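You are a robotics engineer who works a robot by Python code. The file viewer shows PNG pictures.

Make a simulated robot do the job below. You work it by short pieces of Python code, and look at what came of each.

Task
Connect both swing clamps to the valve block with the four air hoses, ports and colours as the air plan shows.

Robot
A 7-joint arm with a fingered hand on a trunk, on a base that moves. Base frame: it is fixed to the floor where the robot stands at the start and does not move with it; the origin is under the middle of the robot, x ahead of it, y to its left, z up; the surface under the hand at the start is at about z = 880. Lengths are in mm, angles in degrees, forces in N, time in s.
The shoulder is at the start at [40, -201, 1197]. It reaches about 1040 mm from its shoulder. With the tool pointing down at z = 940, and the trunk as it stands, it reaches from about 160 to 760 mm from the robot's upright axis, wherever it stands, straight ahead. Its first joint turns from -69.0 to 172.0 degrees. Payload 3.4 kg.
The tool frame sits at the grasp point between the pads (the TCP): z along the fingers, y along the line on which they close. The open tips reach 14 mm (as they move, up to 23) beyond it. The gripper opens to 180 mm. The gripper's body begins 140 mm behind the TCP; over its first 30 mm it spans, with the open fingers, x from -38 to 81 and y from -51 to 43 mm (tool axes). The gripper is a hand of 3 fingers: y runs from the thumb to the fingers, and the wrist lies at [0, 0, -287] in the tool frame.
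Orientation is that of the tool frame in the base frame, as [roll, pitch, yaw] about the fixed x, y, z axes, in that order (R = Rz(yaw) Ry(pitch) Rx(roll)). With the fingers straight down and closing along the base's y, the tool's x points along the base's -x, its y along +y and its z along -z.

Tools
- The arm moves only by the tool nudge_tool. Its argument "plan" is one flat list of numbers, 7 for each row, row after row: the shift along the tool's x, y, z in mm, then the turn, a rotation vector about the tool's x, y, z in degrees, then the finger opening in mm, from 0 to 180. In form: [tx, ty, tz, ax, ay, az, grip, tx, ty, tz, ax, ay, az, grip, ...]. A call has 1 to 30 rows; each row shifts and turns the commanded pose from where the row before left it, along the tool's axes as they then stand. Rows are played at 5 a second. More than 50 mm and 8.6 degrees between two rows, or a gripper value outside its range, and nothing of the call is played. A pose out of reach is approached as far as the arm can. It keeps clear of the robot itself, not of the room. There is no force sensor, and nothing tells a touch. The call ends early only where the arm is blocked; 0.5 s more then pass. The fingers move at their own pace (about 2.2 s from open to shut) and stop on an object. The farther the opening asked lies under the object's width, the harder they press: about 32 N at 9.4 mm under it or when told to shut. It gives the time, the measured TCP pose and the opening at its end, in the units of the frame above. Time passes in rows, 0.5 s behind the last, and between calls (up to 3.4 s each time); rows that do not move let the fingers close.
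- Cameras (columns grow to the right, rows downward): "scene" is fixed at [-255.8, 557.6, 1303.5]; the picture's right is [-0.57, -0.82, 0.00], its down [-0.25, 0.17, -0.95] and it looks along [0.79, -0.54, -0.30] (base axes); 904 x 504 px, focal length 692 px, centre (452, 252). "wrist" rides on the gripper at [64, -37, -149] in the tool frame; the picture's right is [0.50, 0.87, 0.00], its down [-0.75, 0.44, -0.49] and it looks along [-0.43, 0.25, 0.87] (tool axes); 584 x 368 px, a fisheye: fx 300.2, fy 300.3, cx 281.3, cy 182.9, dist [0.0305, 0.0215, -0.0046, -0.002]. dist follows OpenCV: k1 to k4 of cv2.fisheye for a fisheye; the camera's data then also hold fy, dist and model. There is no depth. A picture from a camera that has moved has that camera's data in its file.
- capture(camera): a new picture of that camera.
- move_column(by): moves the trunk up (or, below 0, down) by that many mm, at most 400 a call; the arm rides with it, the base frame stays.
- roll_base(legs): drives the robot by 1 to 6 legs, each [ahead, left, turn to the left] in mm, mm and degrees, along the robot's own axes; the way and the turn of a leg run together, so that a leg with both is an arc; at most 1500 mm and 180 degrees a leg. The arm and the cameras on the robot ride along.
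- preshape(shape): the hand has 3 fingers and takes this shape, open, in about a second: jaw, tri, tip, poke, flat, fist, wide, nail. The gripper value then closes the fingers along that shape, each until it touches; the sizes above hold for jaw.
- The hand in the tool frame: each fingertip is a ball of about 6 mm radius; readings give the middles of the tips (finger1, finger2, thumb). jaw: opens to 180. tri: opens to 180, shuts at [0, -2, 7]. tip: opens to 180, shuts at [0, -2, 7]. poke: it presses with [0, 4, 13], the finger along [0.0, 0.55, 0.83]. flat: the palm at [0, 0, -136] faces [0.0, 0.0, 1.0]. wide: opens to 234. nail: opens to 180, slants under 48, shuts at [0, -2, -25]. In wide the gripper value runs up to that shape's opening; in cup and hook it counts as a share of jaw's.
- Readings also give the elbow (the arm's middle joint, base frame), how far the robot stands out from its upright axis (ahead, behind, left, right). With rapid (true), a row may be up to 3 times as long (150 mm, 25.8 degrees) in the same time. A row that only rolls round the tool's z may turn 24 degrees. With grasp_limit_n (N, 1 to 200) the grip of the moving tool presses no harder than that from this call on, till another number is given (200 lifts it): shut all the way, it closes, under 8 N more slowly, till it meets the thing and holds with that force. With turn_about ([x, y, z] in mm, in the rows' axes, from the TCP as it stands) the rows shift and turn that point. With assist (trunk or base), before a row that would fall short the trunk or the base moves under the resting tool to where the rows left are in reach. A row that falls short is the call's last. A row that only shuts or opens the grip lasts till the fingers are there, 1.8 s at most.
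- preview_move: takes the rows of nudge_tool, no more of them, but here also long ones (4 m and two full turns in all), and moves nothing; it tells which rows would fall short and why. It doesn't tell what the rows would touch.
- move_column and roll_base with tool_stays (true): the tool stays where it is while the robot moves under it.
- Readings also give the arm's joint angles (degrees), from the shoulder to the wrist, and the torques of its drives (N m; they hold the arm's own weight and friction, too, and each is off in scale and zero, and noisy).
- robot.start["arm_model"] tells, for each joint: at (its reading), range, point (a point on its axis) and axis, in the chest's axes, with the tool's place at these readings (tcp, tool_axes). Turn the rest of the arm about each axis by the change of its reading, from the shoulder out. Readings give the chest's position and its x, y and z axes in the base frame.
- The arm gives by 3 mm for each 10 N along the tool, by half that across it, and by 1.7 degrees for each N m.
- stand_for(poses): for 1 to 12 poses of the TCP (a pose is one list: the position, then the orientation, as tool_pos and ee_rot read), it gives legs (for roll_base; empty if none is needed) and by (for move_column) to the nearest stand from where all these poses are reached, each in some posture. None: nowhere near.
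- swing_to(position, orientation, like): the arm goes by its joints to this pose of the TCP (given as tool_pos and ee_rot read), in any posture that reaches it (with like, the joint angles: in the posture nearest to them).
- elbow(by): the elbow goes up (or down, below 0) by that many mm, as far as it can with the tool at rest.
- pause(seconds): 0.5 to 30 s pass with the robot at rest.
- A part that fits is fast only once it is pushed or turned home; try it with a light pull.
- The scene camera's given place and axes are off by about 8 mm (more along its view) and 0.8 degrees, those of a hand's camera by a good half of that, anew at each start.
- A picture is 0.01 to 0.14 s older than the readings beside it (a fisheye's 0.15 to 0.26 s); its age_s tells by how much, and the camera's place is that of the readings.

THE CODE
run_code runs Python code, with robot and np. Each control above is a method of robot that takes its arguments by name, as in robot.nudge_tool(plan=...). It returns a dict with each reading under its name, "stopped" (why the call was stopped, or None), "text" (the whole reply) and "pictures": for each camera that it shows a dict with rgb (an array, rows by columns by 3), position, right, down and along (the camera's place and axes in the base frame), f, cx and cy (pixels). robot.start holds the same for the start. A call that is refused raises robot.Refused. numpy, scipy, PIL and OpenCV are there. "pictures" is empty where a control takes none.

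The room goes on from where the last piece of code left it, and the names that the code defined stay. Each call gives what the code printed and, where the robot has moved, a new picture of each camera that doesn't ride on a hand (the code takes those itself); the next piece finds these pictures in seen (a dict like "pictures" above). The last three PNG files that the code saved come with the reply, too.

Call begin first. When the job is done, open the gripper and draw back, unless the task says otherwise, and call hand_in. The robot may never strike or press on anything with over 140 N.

Request:
begin()

```text
The code runs in /workdir/runs/start0.
t: 0.0
tool_pos: [495.6, 271.0, 1241.4]
ee_rot: [179.9, 0.1, -180.0]
finger_gap: 179.9
shape: jaw
fingertips: [[82.2, 48.9, 6.8], [-83.1, 48.2, 7.8], [0.4, -95.7, 7.1]]
joint angles: [122.5, -23.3, -66.5, 47.4, 102.9, -115.2, -11.1]
joint torques: [23.42, 4.82, 2.78, -0.2, -0.76, -0.08, -0.04]
elbow: [333.0, -20.1, 1370.7]
trunk travel left (down, up): [-305.0, 238.0]
robot x, y, heading: [0.5, 1.2, -0.2]
stands out: [588.0, 256.0, 333.0, 278.0]
chest position: [23.8, -0.1, 1196.7]
chest axes: [[0.9975, 0.0, -0.0712], [0.0, 1.0, 0.0], [0.0712, 0.0, 0.9975]]
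at 0 s; pictures: scene
```

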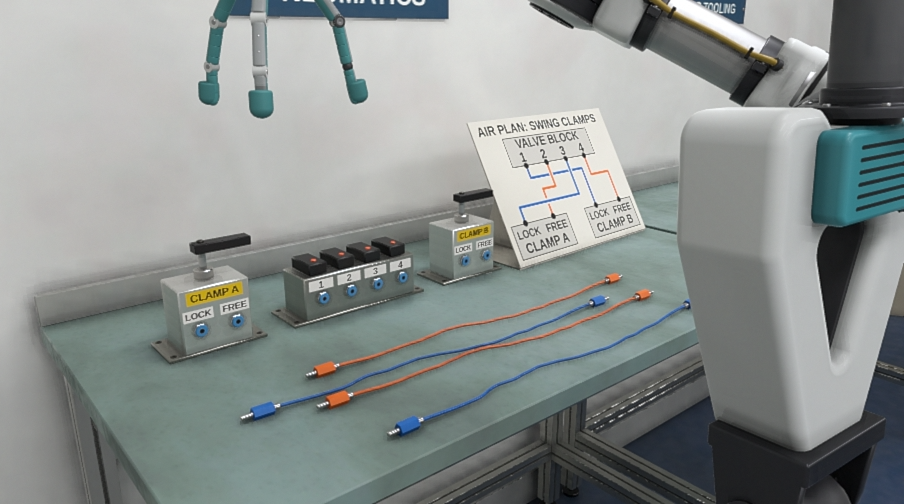

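```python
import numpy as np, cv2, json
from PIL import Image
s=robot.start
print({k:(v if k not in('pictures','text') else None) for k,v in s.items()})
im=s['pictures']['scene']
print({k:v for k,v in im.items() if k!='rgb'})
def crop(rgb,x0,y0,x1,y1,sc,name):
    c=cv2.resize(rgb[y0:y1,x0:x1],None,fx=sc,fy=sc,interpolation=cv2.INTER_CUBIC)
    Image.fromarray(c).save(name)
crop(im['rgb'],450,95,660,280,5,'a.png')
crop(im['rgb'],140,170,510,450,3,'b.png')
r=robot.capture(camera='wrist')
w=r['pictures']['wrist']
print({k:v for k,v in w.items() if k!='rgb'})
crop(w['rgb'],0,0,584,368,2,'c.png')
```

```text
{'stopped': None, 'text': None, 't': 0.0, 'tool_pos': [495.6, 271.0, 1241.4], 'ee_rot': [179.9, 0.1, -180.0], 'finger_gap': 179.9, 'shape': 'jaw', 'fingertips': [[82.2, 48.9, 6.8], [-83.1, 48.2, 7.8], [0.4, -95.7, 7.1]], 'joint angles': [122.5, -23.3, -66.5, 47.4, 102.9, -115.2, -11.1], 'joint torques': [23.42, 4.82, 2.78, -0.2, -0.76, -0.08, -0.04], 'elbow': [333.0, -20.1, 1370.7], 'trunk travel left (down, up)': [-305.0, 238.0], 'robot x, y, heading': [0.5, 1.2, -0.2], 'stands out': [588.0, 256.0, 333.0, 278.0], 'chest position': [23.8, -0.1, 1196.7], 'chest axes': [[0.9975, 0.0, -0.0712], [0.0, 1.0, 0.0], [0.0712, 0.0, 0.9975]], 'pictures': None, 'arm_model': {'at': [122.49, -23.28, -66.52, 47.36, 102.85, -115.18, -11.05], 'range': [[-66.0, 170.0], [-23.0, 147.0], [-147.0, 147.0], [2.0, 144.0], [-164.0, 164.0], [-115.0, 115.0], [-172.0, 172.0]], 'point': [[16.1, -126.0, 0.4], [16.1, -201.0, 0.4], [105.3, -155.4, 57.7], [296.9, -21.9, 195.7], [342.5, 70.0, 254.3], [441.6, 271.6, 365.1], [445.7, 271.7, 310.3]], 'axis': [[0.0, -1.0, 0.0], [0.54, 0.0, -0.8417], [0.7732, 0.3952, 0.496], [-0.3627, -0.366, 0.857], [0.1412, 0.8874, 0.4388], [0.9788, -0.1917, 0.0728], [0.0745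, 0.0017, -0.9972]], 'slides': [False, False, False, False, False, False, False], 'tcp': [463.0, 272.1, 78.7], 'tool_axes': [[-0.9972, 0.0, -0.0745], [-0.0001, 1.0, 0.0017], [0.0745, 0.0017, -0.9972]]}}
{'position': array([-255.8,  557.6, 1303.5]), 'right': array([-0.5657, -0.8246,  0.    ]), 'down': array([-0.2467,  0.1692, -0.9542]), 'along': array([ 0.7869, -0.5398, -0.2991]), 'f': 692.4, 'cx': 452.0, 'cy': 252.0, 'age_s': 0.11}
{'position': array([ 432.3,  234.8, 1391. ]), 'right': array([-0.5004,  0.8658,  0.0014]), 'down': array([0.7537, 0.4348, 0.493 ]), 'along': array([ 0.4262,  0.2477, -0.8701]), 'f': 300.2, 'cx': 281.3, 'cy': 182.9, 'fy': 300.3, 'dist': array([ 0.0305,  0.0215, -0.0046, -0.002 ]), 'model': 'fisheye', 'age_s': 0.168}
at 0 s; pictures: a.png, b.png, c.png
```

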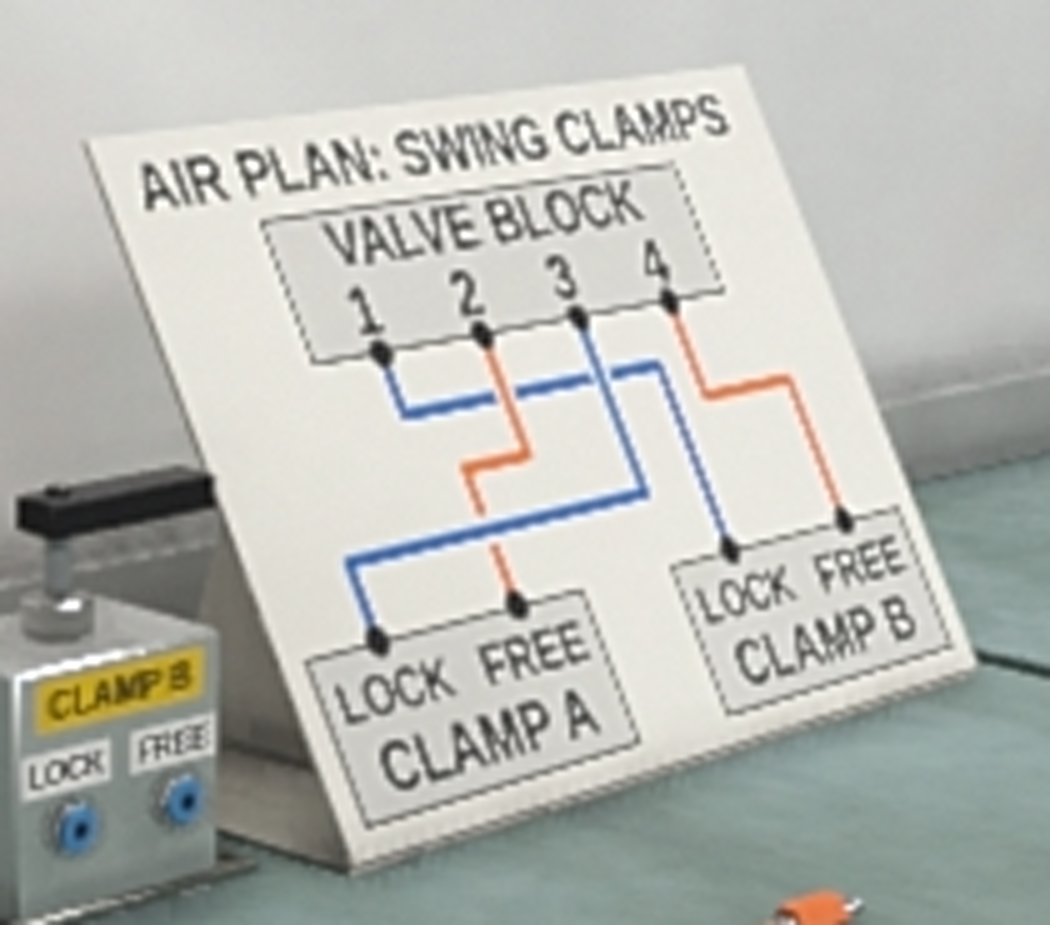

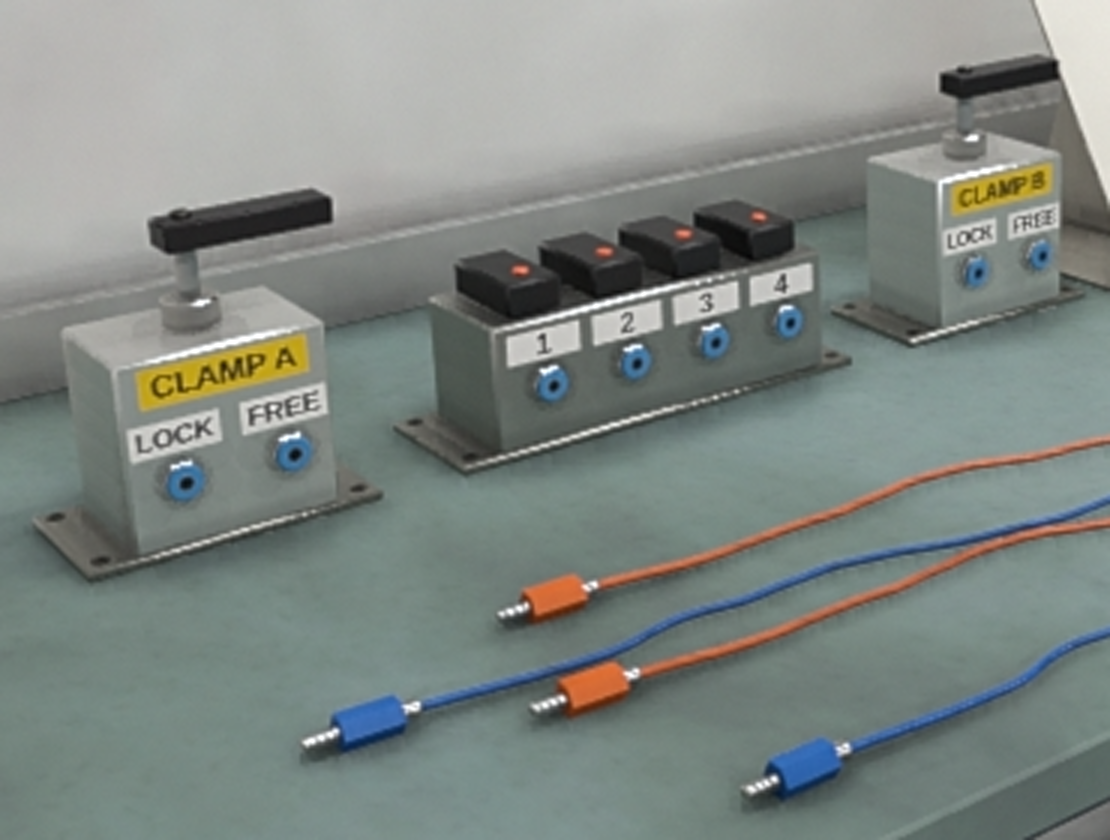

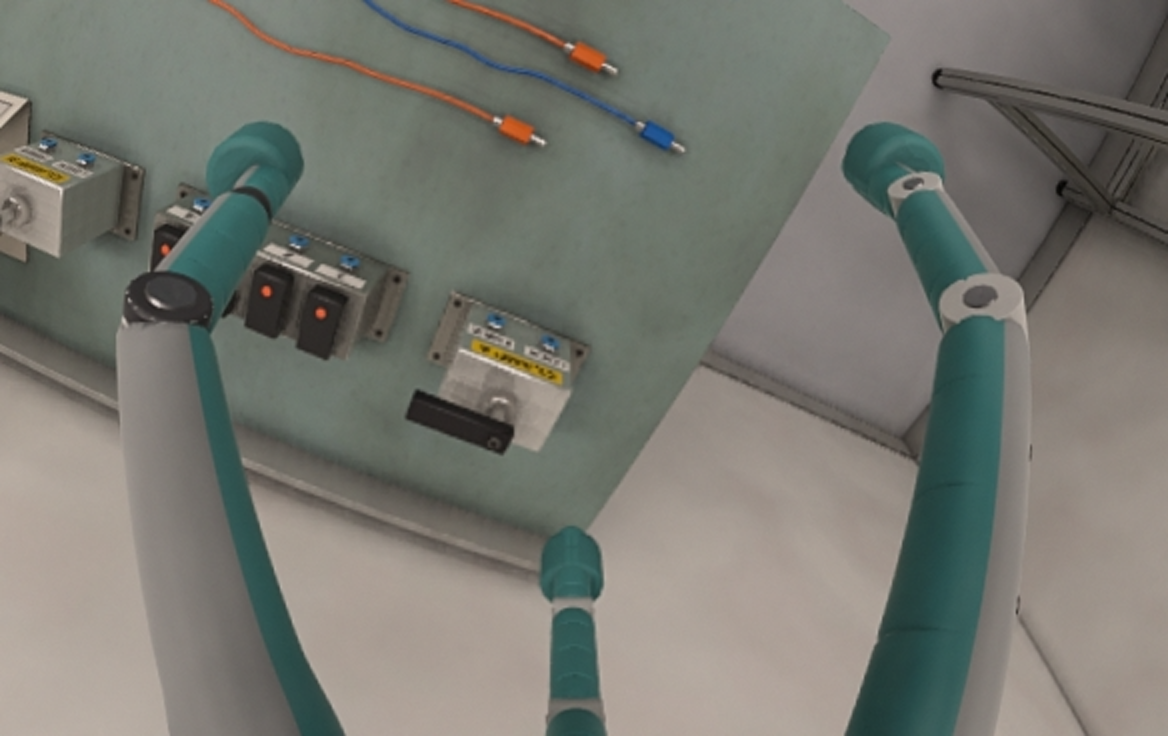

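```python
from scipy.spatial.transform import Rotation as Rot
np.set_printoptions(precision=1,suppress=True,linewidth=150)
def Rm(rpy): return Rot.from_euler('xyz',rpy,degrees=True).as_matrix()
def rpy(R): return Rot.from_matrix(R).as_euler('xyz',degrees=True)
def camaxes(c):
    A=np.array([c['right'],c['down'],c['along']],float)
    u,_,vt=np.linalg.svd(A); return u@vt
def ray(c,u,v):
    if c.get('model')=='fisheye':
        x=(u-c['cx'])/c['f']; y=(v-c['cy'])/c['fy']; td=np.hypot(x,y); t=td; k=c['dist']
        for i in range(20):
            t=td/(1+k[0]*t**2+k[1]*t**4+k[2]*t**6+k[3]*t**8)
        d=np.array([x/max(td,1e-9)*np.sin(t),y/max(td,1e-9)*np.sin(t),np.cos(t)])
    else:
        d=np.array([(u-c['cx'])/c['f'],(v-c['cy'])/c['f'],1.]); d/=np.linalg.norm(d)
    return np.array(c['position'],float),camaxes(c).T@d
def proj(c,P):
    P=np.atleast_2d(np.array(P,float)); q=(P-np.array(c['position']))@camaxes(c).T
    if c.get('model')=='fisheye':
        r=np.hypot(q[:,0],q[:,1]); t=np.arctan2(r,q[:,2]); k=c['dist']
        td=t*(1+k[0]*t**2+k[1]*t**4+k[2]*t**6+k[3]*t**8); r=np.maximum(r,1e-9)
        o=np.c_[c['cx']+c['f']*td*q[:,0]/r,c['cy']+c['fy']*td*q[:,1]/r]
    else: o=np.c_[c['cx']+c['f']*q[:,0]/q[:,2],c['cy']+c['f']*q[:,1]/q[:,2]]
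    return o if len(o)>1 else o[0]
def onz(c,u,v,z):
    o,d=ray(c,u,v); return o+d*(z-o[2])/d[2]
def tri(obs):
    A=np.zeros((3,3));b=np.zeros(3);rs=[]
    for c,u,v in obs:
        o,d=ray(c,u,v);M=np.eye(3)-np.outer(d,d);A+=M;b+=M@o;rs.append((o,M))
    P=np.linalg.solve(A,b); return P,np.array([np.linalg.norm(M@(P-o)) for o,M in rs])
S0=im;W0=w
def sb(x,y): return (140+(x+.5)/3-.5,170+(y+.5)/3-.5)
def wb(x,y): return ((x+.5)/2-.5,(y+.5)/2-.5)
for n,a,b in [('AL',(186,483),(549,343)),('AF',(294,453),(496,321)),('1',(552,384),(349,261)),('2',(635,362),(297,241)),('4',(789,322),(200,205)),('BL',(976,271),(86,158)),('BF',(1041,256),(47,144)),
  ('o1',(555,597),(517,129)),('b1',(369,722),(657,135)),('o2',(594,688),(588,57))]:
    print(n,*tri([(S0,*sb(*a)),(W0,*wb(*b))]))
for n,p in [('o1',(325,369)),('b1',(263,411)),('o2',(338,399)),('b2',(408,426)),('o1r',(612,279)),('b1r',(598,301)),('o2r',(643,294)),('b2r',(689,304)),('edge',(450,473)),('edge',(690,337))]:
    print(n,onz(S0,*p,888))
```

```text
AL [649.4 347.5 919.9] [1.2 1.2]
AF [653.1 296.8 921.2] [1.3 1.3]
1 [664.6 160.3 922.4] [2. 2.]
2 [669.9 110.9 922.3] [2.2 2.2]
4 [681.3  11.8 921.5] [1.7 1.7]
BL [ 689.7 -120.3  924.6] [1.3 1.3]
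BF [ 696.8 -173.8  922.5] [1.4 1.4]
o1 [504.1 234.6 891.7] [1.2 1.2]
b1 [450.4 336.3 890.2] [1.4 1.4]
o2 [424.6 254.5 890.9] [0.9 0.9]
o1 [510.4 232.7 888. ]
b1 [453.4 336.4 888. ]
o2 [429.6 252.7 888. ]
b2 [330.8 214.6 888. ]
o1r [ 542.9 -336.5  888. ]
b1r [ 480.9 -237.6  888. ]
o2r [ 461.  -323.5  888. ]
b2r [ 388.2 -349.4  888. ]
edge [232.7 224.9 888. ]
edge [ 305.3 -243.4  888. ]
at 0 s; pictures: none, as the robot has not moved
```

```python
import time
ims=[];ims2=[]
for sh in ['jaw','tri','tip','nail']:
    r=robot.preshape(shape=sh)
    for g in [60,40,25,15,0]:
        r=robot.nudge_tool(plan=[0,0,0,0,0,0,g]*2)
        print(sh,g,r['finger_gap'],r['fingertips'],r['t'], list(r['pictures']))
        if g==15:
            ims.append(robot.capture(camera='scene')['pictures']['scene']['rgb'][0:140,180:380])
            ims2.append(robot.capture(camera='wrist')['pictures']['wrist']['rgb'])
Image.fromarray(cv2.resize(np.vstack([np.hstack(ims[:2]),np.hstack(ims[2:])]),None,fx=3,fy=3,interpolation=cv2.INTER_CUBIC)).save('a.png')
Image.fromarray(np.vstack([np.hstack(ims2[:2]),np.hstack(ims2[2:])])).save('b.png')
print(r['text'])
```

```text
jaw 60 58.7 [[31.0, 18.5, 7.4], [-31.8, 17.8, 7.2], [-0.1, -35.2, 8.4]] 4.3 []
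jaw 40 40.4 [[22.6, 13.5, 7.2], [-23.4, 12.9, 7.3], [0.2, -25.4, 6.0]] 5.5 []
jaw 25 24.3 [[15.4, 9.6, 7.2], [-15.6, 9.5, 7.0], [0.4, -18.7, 6.8]] 6.8 []
jaw 15 15.4 [[12.5, 7.1, 6.9], [-12.6, 7.2, 7.5], [0.1, -14.6, 7.1]] 8.0 []
jaw 0 0.4 [[3.6, 3.5, 7.2], [-3.1, 3.7, 7.4], [0.4, -1.6, 4.2]] 9.4 []
tri 60 59.5 [[30.3, 18.2, 7.3], [-31.7, 18.5, 7.5], [-0.2, -36.4, 7.0]] 12.7 []
tri 40 40.9 [[22.9, 12.7, 6.4], [-23.6, 12.2, 6.9], [0.0, -25.9, 6.8]] 14.1 []
tri 25 25.4 [[15.1, 8.1, 6.8], [-16.4, 8.5, 8.0], [0.3, -18.7, 7.0]] 15.2 []
tri 15 15.4 [[12.5, 7.6, 6.6], [-11.8, 7.2, 6.4], [-0.3, -13.3, 7.2]] 16.4 []
tri 0 0.0 [[5.4, 3.3, 6.3], [-2.2, 5.2, 6.7], [-0.3, -0.9, 4.9]] 17.9 []
tip 60 58.9 [[31.0, 19.0, 7.0], [-30.5, 18.2, 6.7], [0.4, -35.9, 8.2]] 21.3 []
tip 40 38.8 [[21.4, 12.5, 7.4], [-23.5, 13.6, 7.3], [-0.3, -25.9, 6.8]] 22.4 []
tip 25 25.0 [[16.4, 9.2, 7.2], [-14.5, 9.4, 6.8], [-0.1, -19.7, 6.4]] 23.6 []
tip 15 14.2 [[10.9, 7.0, 6.6], [-11.5, 5.9, 8.5], [0.2, -14.2, 7.3]] 24.6 []
tip 0 0.0 [[2.5, 4.1, 7.5], [-4.2, 4.0, 6.7], [-0.5, 0.0, 4.3]] 26.0 []
nail 60 60.1 [[30.4, 16.2, -9.1], [-30.1, 16.9, -9.2], [-0.4, -35.6, -9.4]] 29.4 []
nail 40 39.8 [[23.2, 12.4, -24.9], [-22.8, 12.8, -25.8], [-0.3, -25.7, -25.1]] 30.9 []
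nail 25 24.5 [[16.0, 8.8, -25.0], [-16.4, 8.5, -25.0], [0.1, -18.9, -25.5]] 32.0 []
nail 15 14.8 [[12.1, 7.0, -24.1], [-12.5, 6.7, -25.0], [-0.8, -13.5, -24.9]] 33.2 []
nail 0 0.0 [[4.8, 1.9, -25.7], [-3.6, 0.7, -25.8], [-0.3, -4.4, -25.8]] 34.6 []
t: 34.6
tool_pos: [494.8, 272.3, 1241.7]
ee_rot: [179.9, 0.0, -180.0]
finger_gap: 0.0
shape: nail
fingertips: [[4.8, 1.9, -25.7], [-3.6, 0.7, -25.8], [-0.3, -4.4, -25.8]]
joint angles: [122.5, -23.2, -66.4, 47.6, 103.0, -115.3, -10.8]
joint torques: [23.42, 5.03, 3.34, 0.05, -0.81, -0.09, 0.01]
elbow: [335.2, -21.5, 1370.6]
joints allow a turn about the tool's z of: [190.0, -160.0]
trunk travel left (down, up): [-305.0, 238.0]
robot x, y, heading: [0.5, 1.2, -0.2]
stands out: [569.0, 256.0, 333.0, 278.0]
chest position: [23.8, -0.1, 1196.7]
chest axes: [[0.9975, 0.0, -0.0712], [0.0, 1.0, 0.0], [0.0712, 0.0, 0.9975]]
at 35 s; pictures: scene, a.png, b.png
```

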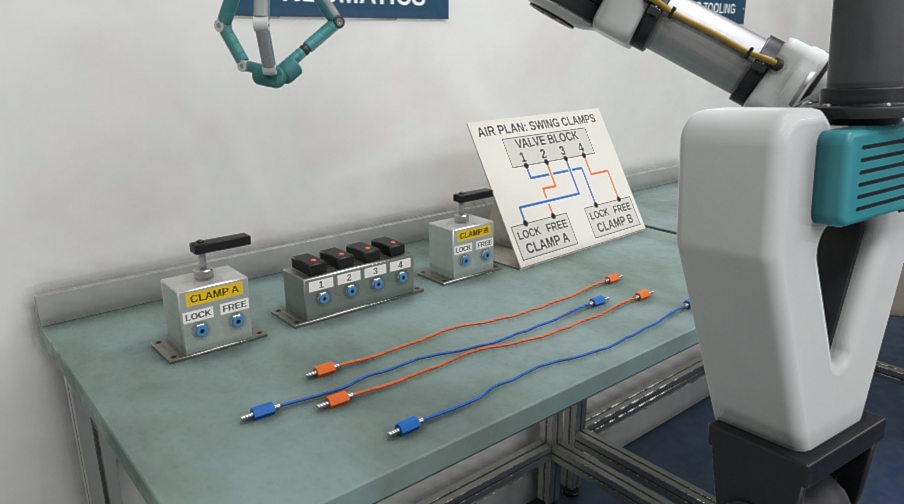

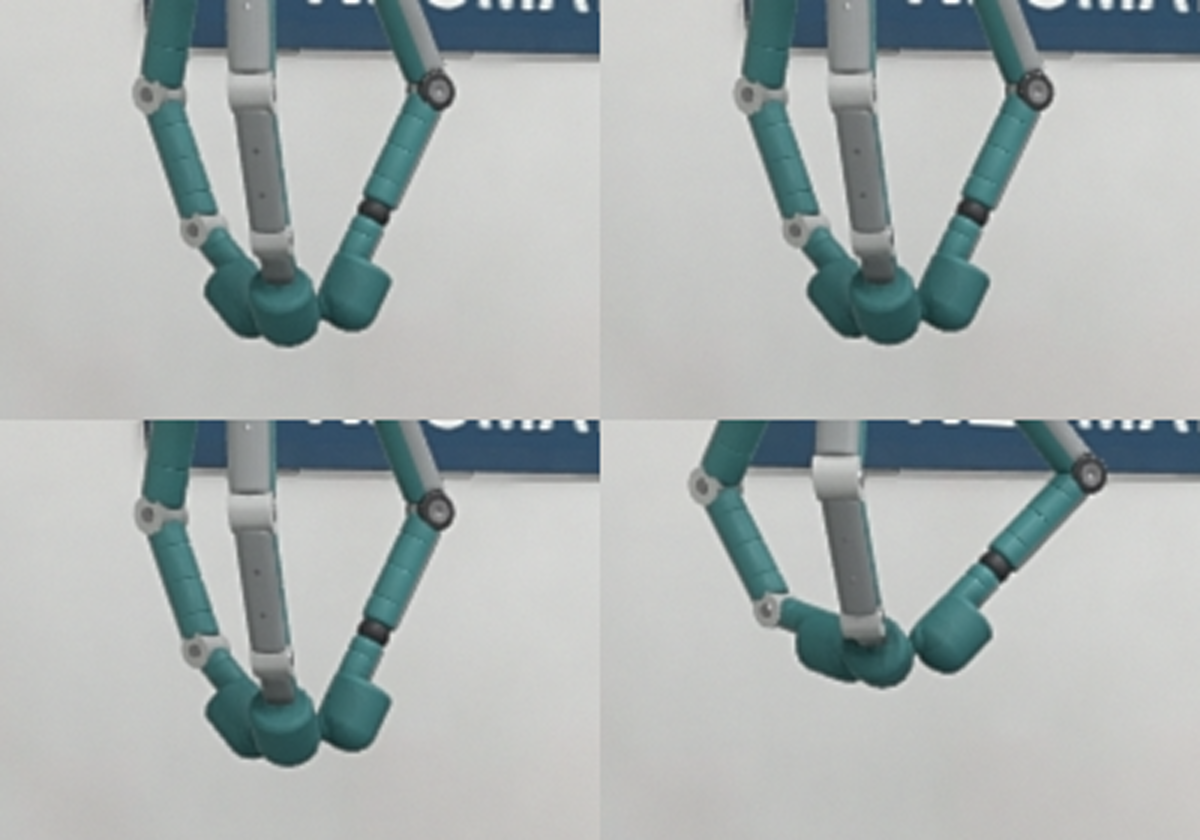

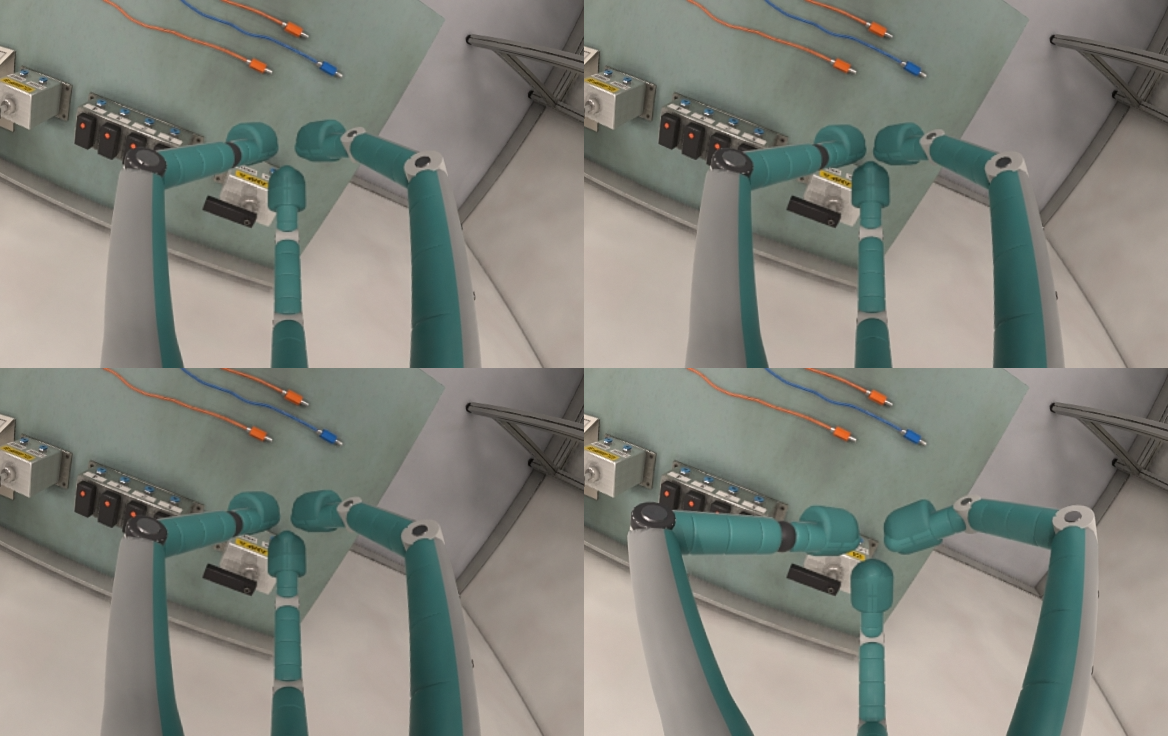

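```python
ST={'r':r,'g':180}
def upd(r):
    ST['r']=r
    if r.get('stopped'): print('STOPPED:',r['stopped'])
    return r
def pose():
    r=ST['r']; return np.array(r['tool_pos'],float),Rm(r['ee_rot'])
def rows_to(p0,R0,p1,R1,g,step=40,astep=7,g0=None):
    rv=Rot.from_matrix(R0.T@R1).as_rotvec(degrees=True)
    n=int(max(1,np.ceil(np.linalg.norm(p1-p0)/step),np.ceil(np.linalg.norm(rv)/astep)))
    rows=[];R=R0.copy();dR=Rot.from_rotvec(rv/n,degrees=True).as_matrix()
    for i in range(n):
        rows.append(list(R.T@((p1-p0)/n))+list(rv/n)+[g]); R=R@dR
    return rows
def play(rows,**kw):
    for i in range(0,len(rows),30):
        r=upd(robot.nudge_tool(plan=[float(x) for row in rows[i:i+30] for x in row],**kw))
        if r['stopped']: break
    return r
def goto(p,R=None,g=None,step=40,astep=7,**kw):
    p0,R0=pose()
    if R is None: R=R0
    if g is None: g=ST['g']
    ST['g']=g
    r=play(rows_to(p0,R0,np.array(p,float),R,g,step,astep),**kw)
    p1,R1=pose()
    e=np.linalg.norm(p1-p); a=np.degrees(Rot.from_matrix(R1.T@R).magnitude())
    if e>3 or a>1.5: print('off by',p1-p,a)
    return r
def prev(p,R):
    p0,R0=pose()
    rv=Rot.from_matrix(R0.T@R).as_rotvec(degrees=True)
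    return robot.preview_move(plan=[float(x) for x in list(R0.T@(np.array(p)-p0))+list(rv)+[ST['g']]])
def Rz(a): return Rot.from_euler('z',a,degrees=True).as_matrix()
def Ry(a): return Rot.from_euler('y',a,degrees=True).as_matrix()
def Rx(a): return Rot.from_euler('x',a,degrees=True).as_matrix()
RD=np.diag([-1.,1,-1])
def TR(yaw,tilt=0,roll=0):  # yaw: heading of tool -x; tilt>0 : hand leans back
    return Rz(yaw)@Ry(-tilt)@Rx(roll)@RD
print(TR(0,30)[:,2])
upd(robot.preshape(shape='jaw'))
for n,p,R in [('AL',(630,347,930),TR(5)),('AL t',(630,347,930),TR(5,25)),('BF',(675,-175,930),TR(5)),('BFt',(675,-175,930),TR(5,25)),('b1',(450,336,897),TR(95)),('b1t',(450,336,897),TR(95,25)),('b2',(330,214,897),TR(95,25)),('b2r',(388,-350,897),TR(-85,25)),('o1r',(542,-336,897),TR(-85,25))]:
    print(n,prev(p,R)['text'])
    print('   ',robot.stand_for(poses=[[float(x) for x in list(p)+list(rpy(R))]])['text'])
```

```text
[ 0.5  0.  -0.9]
AL would fall short: row 1 (row 1: joint 2 at its end (1 is at the shoulder); short by 283.0 mm and 5.0 degrees; no clear posture reaches the last pose from here; it does with the base 71.0 mm ahead and 71.0 to the left and the trunk moved by -150.0; it does with the tool turned by [23.0, -19.0, 0.0] degrees about the base axes; with assist the robot looks for a place from which the rows are in reach)
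fingertips at the last pose, as now bent (base frame): [[545.0, 386.0, 923.0], [707.0, 402.0, 924.0], [638.0, 255.0, 923.0]]
    legs: [[150.0, 150.0, 0.0]]
by: 0.0
AL t would fall short: row 1 (row 1: joint 2 at its end (1 is at the shoulder); short by 56.0 mm and 5.0 degrees; the last pose is in reach with the trunk moved by -100.0 mm; with assist the robot looks for a place from which the rows are in reach)
fingertips at the last pose, as now bent (base frame): [[556.0, 387.0, 889.0], [702.0, 401.0, 959.0], [641.0, 255.0, 924.0]]
    legs: [[75.0, 75.0, 0.0]]
by: 0.0
BF every row is in reach
fingertips at the last pose, as now bent (base frame): [[590.0, -136.0, 923.0], [752.0, -120.0, 924.0], [683.0, -267.0, 923.0]]
    legs: [[75.0, 0.0, 0.0]]
by: 0.0
BFt every row is in reach
fingertips at the last pose, as now bent (base frame): [[601.0, -135.0, 889.0], [747.0, -121.0, 959.0], [686.0, -267.0, 924.0]]
    legs: []
by: 0.0
b1 every row is in reach
fingertips at the last pose, as now bent (base frame): [[410.0, 251.0, 890.0], [395.0, 413.0, 891.0], [541.0, 344.0, 890.0]]
    legs: [[75.0, 75.0, 0.0]]
by: 0.0
b1t every row is in reach
fingertips at the last pose, as now bent (base frame): [[409.0, 262.0, 856.0], [395.0, 408.0, 926.0], [541.0, 347.0, 891.0]]
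    legs: []
by: 0.0
b2 every row is in reach
fingertips at the last pose, as now bent (base frame): [[289.0, 140.0, 856.0], [275.0, 286.0, 926.0], [421.0, 225.0, 890.0]]
    legs: []
by: 0.0
b2r would fall short: row 1 (row 1: joint 3, 4 at its end (1 is at the shoulder); short by 143.0 mm and 18.0 degrees; another posture of the arm reaches the last pose; with assist the robot looks for a place from which the rows are in reach)
fingertips at the last pose, as now bent (base frame): [[429.0, -277.0, 856.0], [442.0, -423.0, 926.0], [296.0, -362.0, 890.0]]
    legs: []
by: 0.0
o1r every row is in reach
fingertips at the last pose, as now bent (base frame): [[583.0, -263.0, 856.0], [596.0, -409.0, 926.0], [450.0, -348.0, 890.0]]
    legs: []
by: 0.0
at 36 s; pictures: scene
```

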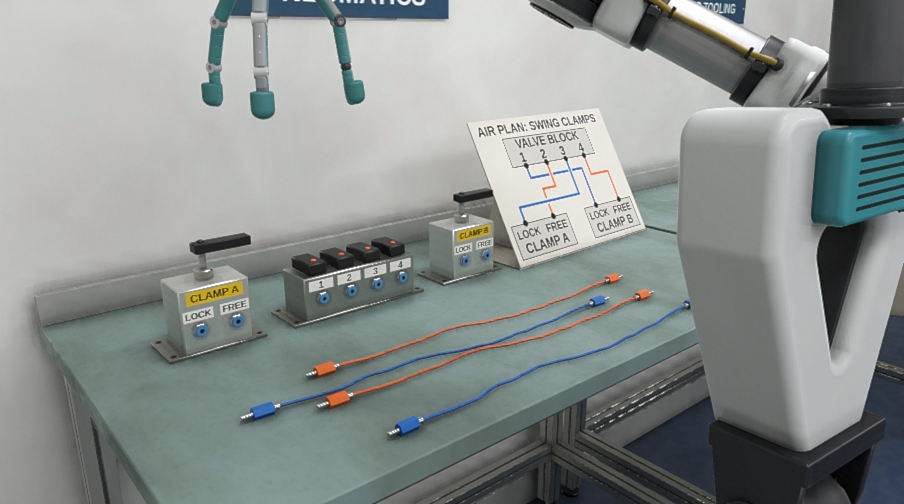

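```python
VW=[]
def cap(cam='wrist',name=None,sc=2):
    r=robot.capture(camera=cam); c=r['pictures'][cam]
    c=dict(c); c['tp'],c['tR']=pose()
    if 'tool_pos' in r: c['tp']=np.array(r['tool_pos']);c['tR']=Rm(r['ee_rot'])
    VW.append(c); c['i']=len(VW)-1
    if name: Image.fromarray(cv2.resize(c['rgb'],None,fx=sc,fy=sc,interpolation=cv2.INTER_CUBIC)).save(name)
    return c
def still(): return upd(robot.pause(seconds=0.5))
goto((500,200,1080),TR(5,20)); still(); c=cap(name='a.png'); print(c['i'],pose()[0],ST['r']['joint angles'])
goto((520,50,1040),TR(5,30)); still(); c=cap(name='b.png'); print(c['i'],pose()[0],ST['r']['joint angles'])
goto((520,-130,1040),TR(5,30)); still(); c=cap(name='c.png'); print(c['i'],pose()[0],ST['r']['joint angles'])
print(robot.capture(camera='wrist').keys())
```

```text
0 [ 498.4  199.2 1080.8] [117.4, 1.2, -89.7, 106.2, 93.0, -87.8, 10.2]
1 [ 521.9   49.6 1039. ] [115.3, 23.6, -98.5, 132.0, 75.4, -84.4, 14.9]
2 [ 522.1 -130.7 1041.6] [112.3, 53.9, -91.8, 144.0, 76.0, -86.7, -3.8]
dict_keys(['stopped', 'text', 'taken', 'pictures'])
at 43 s; pictures: scene, a.png, b.png, c.png
```

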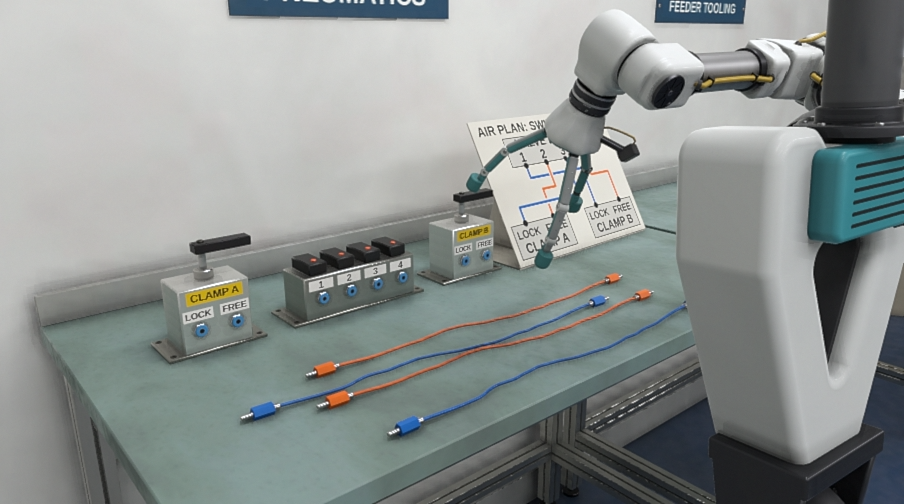

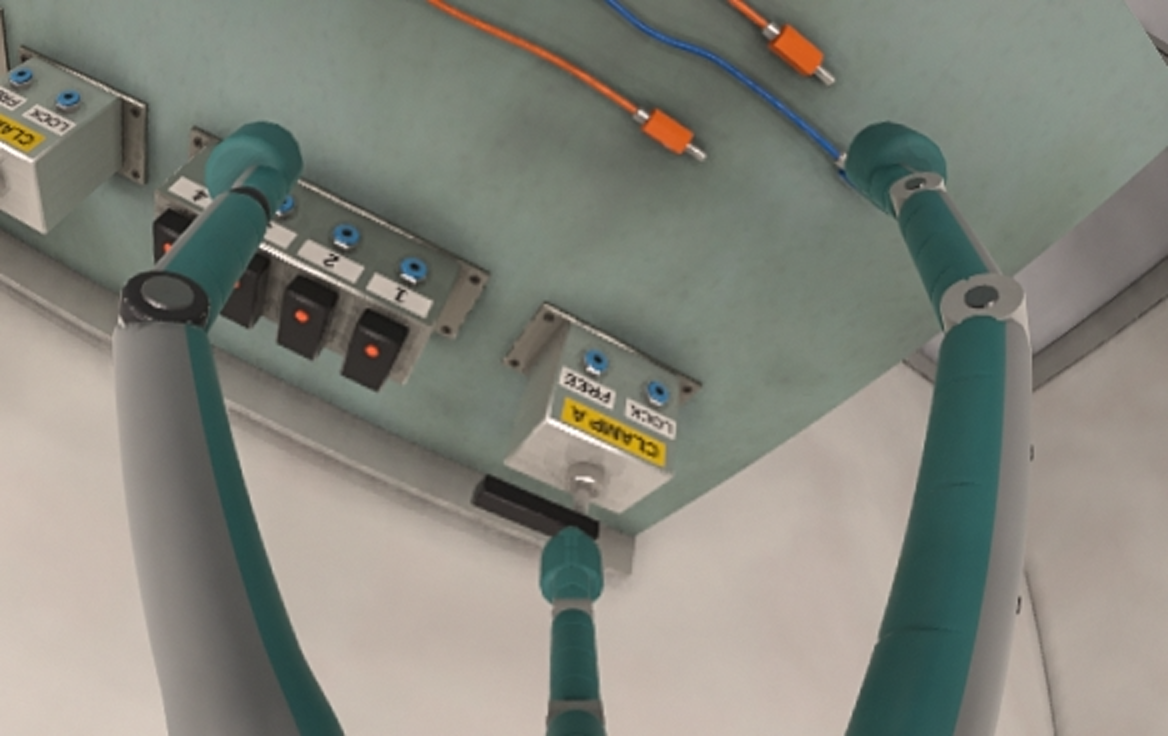

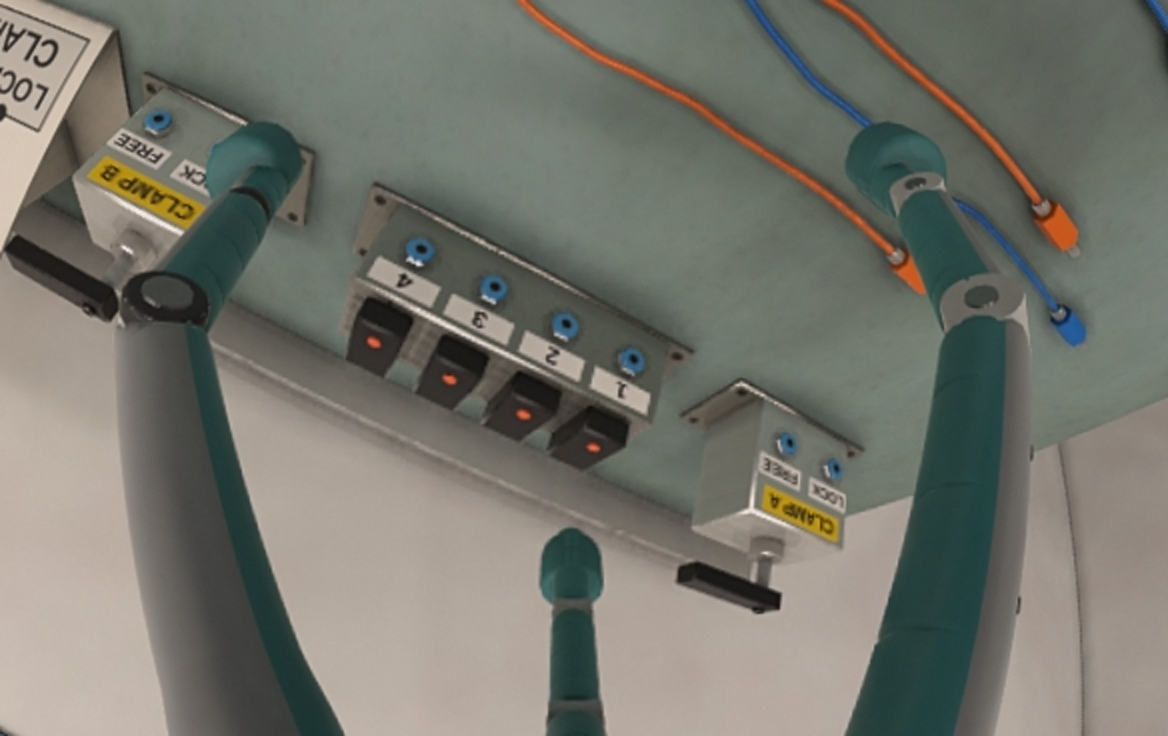

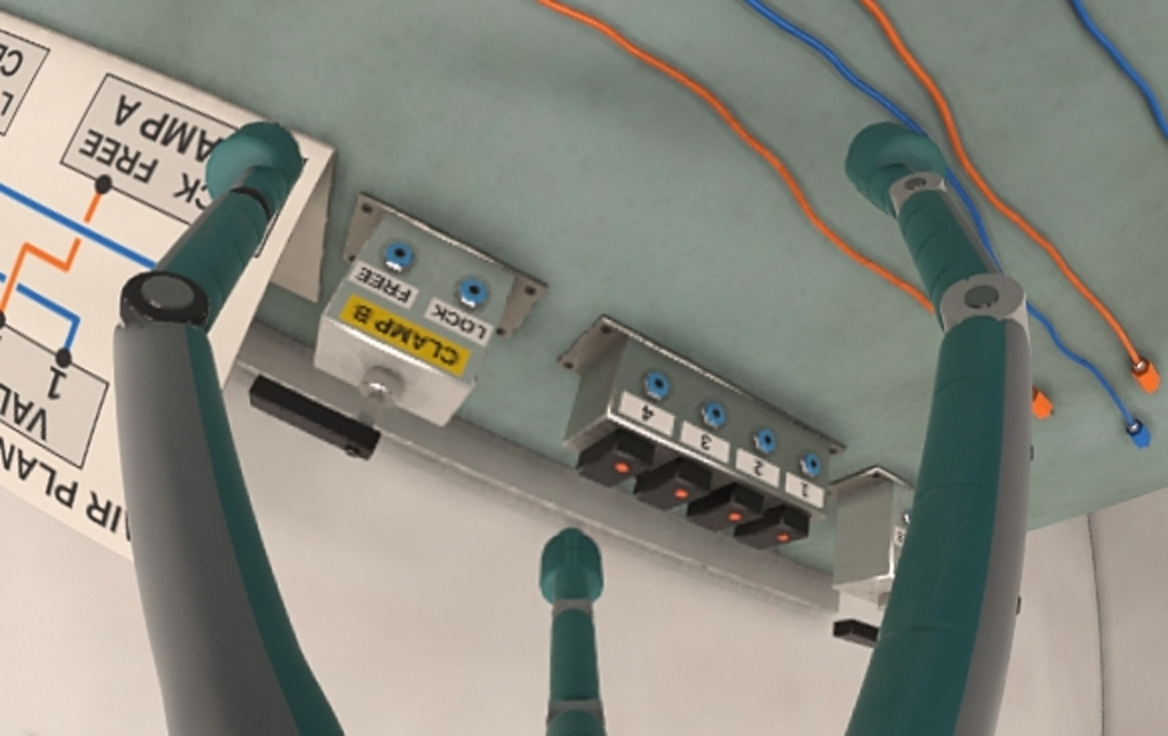

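```python
from scipy.optimize import least_squares
AM=robot.start['arm_model']
def fk(q):
    R=np.eye(3);t=np.zeros(3);pts=[]
    for i in range(7):
        a=np.array(AM['axis'][i]);a/=np.linalg.norm(a);p=np.array(AM['point'][i])
        pts.append(R@p+t)
        Ri=Rot.from_rotvec(a*np.radians(q[i]-AM['at'][i])).as_matrix()
        t=t+R@(p-Ri@p);R=R@Ri
    return R@np.array(AM['tcp'])+t,R@np.array(AM['tool_axes']).T,pts
r=ST['r'];print(r['chest position'],r['chest axes'],r['trunk travel left (down, up)'],r['robot x, y, heading'],r['stands out'])
C=np.array(r['chest axes']).T;cp=np.array(r['chest position'])
p,R,_=fk(r['joint angles']);print(C@p+cp,r['tool_pos'],rpy(C@R),r['ee_rot'])
RG=np.array(AM['range'])
def ik(p,R,q0,cp,C):
    pl=C.T@(np.array(p)-cp);Rl=C.T@R
    mid=RG.mean(1);half=(RG[:,1]-RG[:,0])/2
    def f(q):
        a,b,_=fk(q)
        return np.r_[(a-pl),5*Rot.from_matrix(b.T@Rl).as_rotvec(degrees=True),1.0*((q-mid)/half)**5]
    s=least_squares(f,np.clip(q0,RG[:,0]+1,RG[:,1]-1),bounds=(RG[:,0],RG[:,1]),max_nfev=40)
    return s.x,np.linalg.norm(s.fun[:6]),np.min(np.minimum(s.x-RG[:,0],RG[:,1]-s.x))
PO=[('AL',(630,347,930),TR(5)),('ALt',(630,347,930),TR(5,25)),('BF',(675,-175,930),TR(5)),('BFt',(675,-175,930),TR(5,25)),('b1',(450,336,897),TR(95)),('b1t',(450,336,897),TR(95,25)),('b2',(330,214,897),TR(95,25)),('b2r',(388,-350,897),TR(-85,0)),('b2rt',(388,-350,897),TR(-85,25)),('o1r',(542,-336,897),TR(-85,25))]
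q0=np.array([117.4, 1.2, -89.7, 106.2, 93.0, -87.8, 10.2])
for dx,dy,dz in [(0,100,0),(0,180,0),(40,180,0),(0,250,0),(0,180,-80),(0,180,80)]:
    out=[]
    for n,p,R in PO:
        q,e,m=ik(p,R,q0,np.array([23.8+dx,dy,1196.7+dz]),np.array(robot.start['chest axes']).T)
        out.append('%s %.0f/%.0f'%(n,e,m))
    print(dx,dy,dz,out)
```

```text
[28.3, -4.3, 1182.9] [[0.9964, 0.0004, -0.0853], [0.0, 1.0, 0.0043], [0.0853, -0.0043, 0.9963]] [-296.0, 246.0] [0.4, 1.2, -0.2] [605.0, 256.0, 239.0, 567.0]
[ 519.1 -129.6 1044.4] [522.1, -130.7, 1041.6] [ 179.8   30.2 -175.4] [179.8, 30.0, -175.4]
0 100 0 ['AL 0/1', 'ALt 0/16', 'BF 0/30', 'BFt 0/32', 'b1 0/17', 'b1t 0/32', 'b2 0/1', 'b2r 0/13', 'b2rt 0/2', 'o1r 0/20']
0 180 0 ['AL 0/18', 'ALt 0/28', 'BF 0/29', 'BFt 0/36', 'b1 0/28', 'b1t 0/23', 'b2 21/0', 'b2r 0/23', 'b2rt 0/8', 'o1r 0/21']
40 180 0 ['AL 0/21', 'ALt 0/28', 'BF 0/29', 'BFt 0/28', 'b1 0/28', 'b1t 0/17', 'b2 48/0', 'b2r 0/17', 'b2rt 0/3', 'o1r 0/20']
0 250 0 ['AL 0/28', 'ALt 0/37', 'BF 0/28', 'BFt 0/41', 'b1 0/27', 'b1t 0/18', 'b2 31/0', 'b2r 0/28', 'b2rt 0/16', 'o1r 0/24']
0 180 -80 ['AL 0/16', 'ALt 0/27', 'BF 0/25', 'BFt 0/36', 'b1 0/28', 'b1t 0/24', 'b2 0/0', 'b2r 0/16', 'b2rt 0/8', 'o1r 0/16']
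0 180 80 ['AL 0/18', 'ALt 0/27', 'BF 0/33', 'BFt 0/38', 'b1 0/28', 'b1t 0/26', 'b2 0/0', 'b2r 0/24', 'b2rt 0/12', 'o1r 0/27']
at 43 s; pictures: none, as the robot has not moved
```

```python
print('corner',onz(W0,444,19,880),'foot?',onz(W0,470,39,0),onz(W0,530,94,0))
print('leg foot',onz(S0,571,492,0),'leg top',onz(S0,571,405,840))
for p in [(380,503),(450,470),(690,326),(150,503),(50,335)]: print(p,onz(S0,*p,880))
goto((480,0,1150),TR(60,0))
goto((420,150,1150),TR(100,-15)); still()
c=cap(name='a.png');print(ST['r']['joint angles'])
```

```text
corner [259.9 461.1 880. ] foot? [ -53.7 1027.7    0. ] [ -98.6 1567.3    0. ]
leg foot [ 994.5 -731.4    0. ] leg top [321.5 -27.8 840. ]
(380, 503) [240.7 299.8 880. ]
(450, 470) [246.3 215.6 880. ]
(690, 326) [ 341.9 -292.5  880. ]
(150, 503) [364.1 479.6 880. ]
(50, 335) [856.1 515.9 880. ]
off by [-4.3  1.9 -1.3] 0.2236067750451339
[130.5, -4.7, -87.7, 91.0, 124.9, -103.5, -94.1]
at 48 s; pictures: scene, a.png
```

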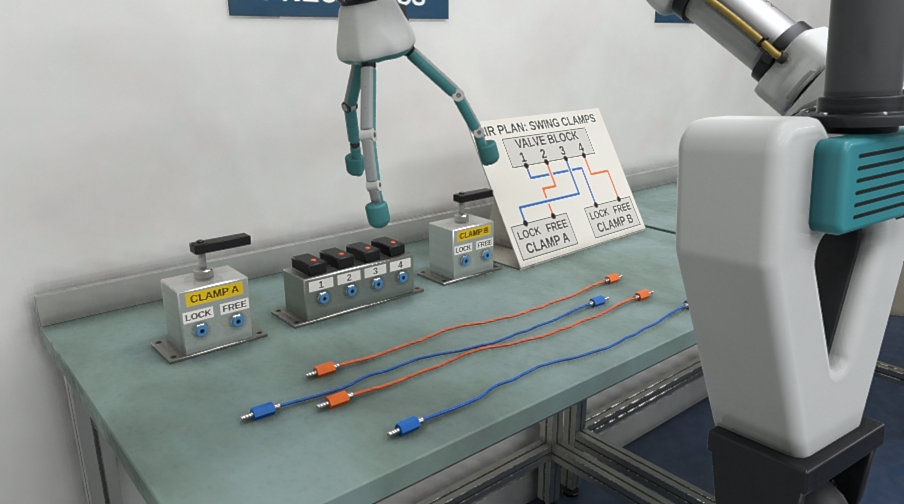

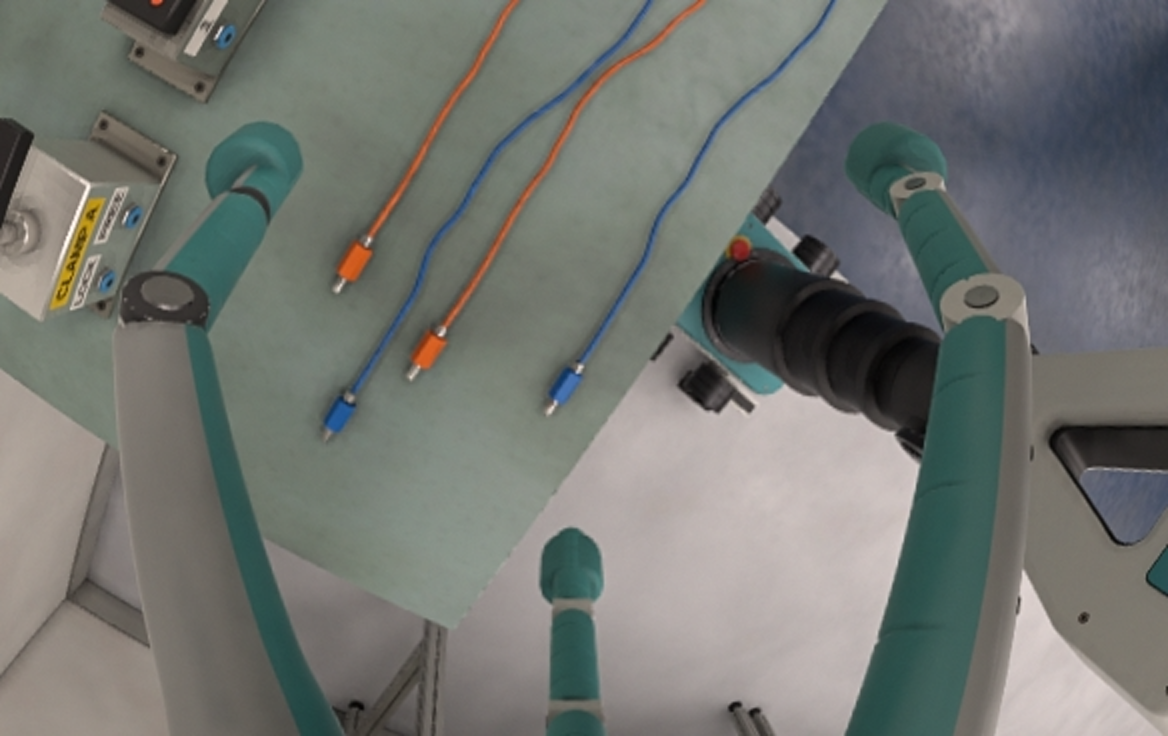

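```python
print('corner',onz(c,227,314,880),'leg',onz(c,217,315,820),onz(c,215,367,500),'wheel',onz(c,353,195,60),onz(c,330,174,100))
r=upd(robot.roll_base(legs=[[-10,140,0]]));print(r['text'])
```

```text
corner [261.  450.9 880. ] leg [248.2 509.8 820. ] [-36.5 997.5 500. ] wheel [-203.4  162.7   60. ] [-29.9 155.1 100. ]
t: 49.7
tool_pos: [411.7, 264.9, 1152.1]
ee_rot: [-179.7, -14.2, -80.3]
finger_gap: 179.0
shape: jaw
fingertips: [[83.6, 48.2, 7.1], [-83.9, 48.0, 7.2], [-0.5, -96.1, 6.9]]
joint angles: [130.6, -2.2, -87.5, 93.6, 125.0, -103.0, -93.8]
joint torques: [20.17, 0.97, 4.89, -3.43, -0.94, -0.19, -0.01]
elbow: [338.7, -20.5, 1418.7]
trunk travel left (down, up): [-298.0, 244.0]
robot x, y, heading: [-10.5, 129.2, 0.3]
stands out: [525.0, 263.0, 259.0, 270.0]
chest position: [16.0, 124.9, 1191.7]
chest axes: [[0.997, 0.0003, -0.0768], [0.0003, 1.0, 0.007], [0.0768, -0.007, 0.997]]
at 50 s; pictures: scene
```

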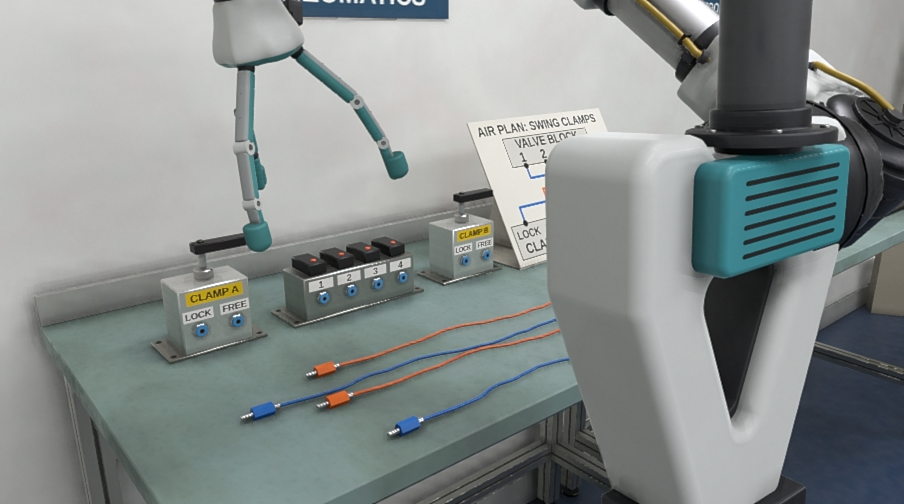

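```python
r=still();print(r['tool_pos'],r['robot x, y, heading'])
goto((400,330,1120),TR(55.5,0),g=20); still();still();
f1=cap('scene');fw=cap('wrist');print(ST['r']['fingertips'],pose()[0])
goto((400,330,1120),TR(-34.5,0)); still()
f2=cap('scene');print(pose()[0],ST['r']['joint angles'])
def hand_overlay(c,name):
    uv=proj(c,c['tp']);x0=int(uv[0]-90);y0=max(0,int(uv[1]-150))
    sc=6;I=cv2.resize(c['rgb'][y0:y0+180,x0:x0+180],None,fx=sc,fy=sc,interpolation=cv2.INTER_CUBIC)
    for t in ST['r']['fingertips']+[[0,0,0],[0,0,-50],[0,0,-100]]:
        u=(proj(c,c['tp']+c['tR']@np.array(t))-[x0,y0]+.5)*sc
        cv2.circle(I,tuple(u.astype(int)),4,(255,0,0),-1)
    Image.fromarray(I).save(name);print(x0,y0,np.dot(c['tp']-c['position'],c['along'])/c['f']/sc,'mm/px')
hand_overlay(f1,'a.png');hand_overlay(f2,'b.png')
Image.fromarray(cv2.resize(fw['rgb'],None,fx=2,fy=2,interpolation=cv2.INTER_CUBIC)).save('c.png')
```

```text
[410.2, 308.5, 1145.6] [-9.6, 135.0, 0.2]
off by [  0.9 -46.2   5.5] 1.7443087742893488
[[13.9, 7.7, 7.0], [-12.7, 8.4, 7.2], [-0.1, -16.8, 6.2]] [ 401.2  285.4 1125.2]
off by [-0.5  7.2 -0.4] 0.583632917024091
[ 399.4  353.8 1117. ] [142.9, -6.9, -103.0, 92.3, 139.9, -75.4, 30.5]
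219 65 0.1726498146543424 mm/px
156 83 0.16401171528981326 mm/px
at 57 s; pictures: scene, a.png, b.png, c.png
```

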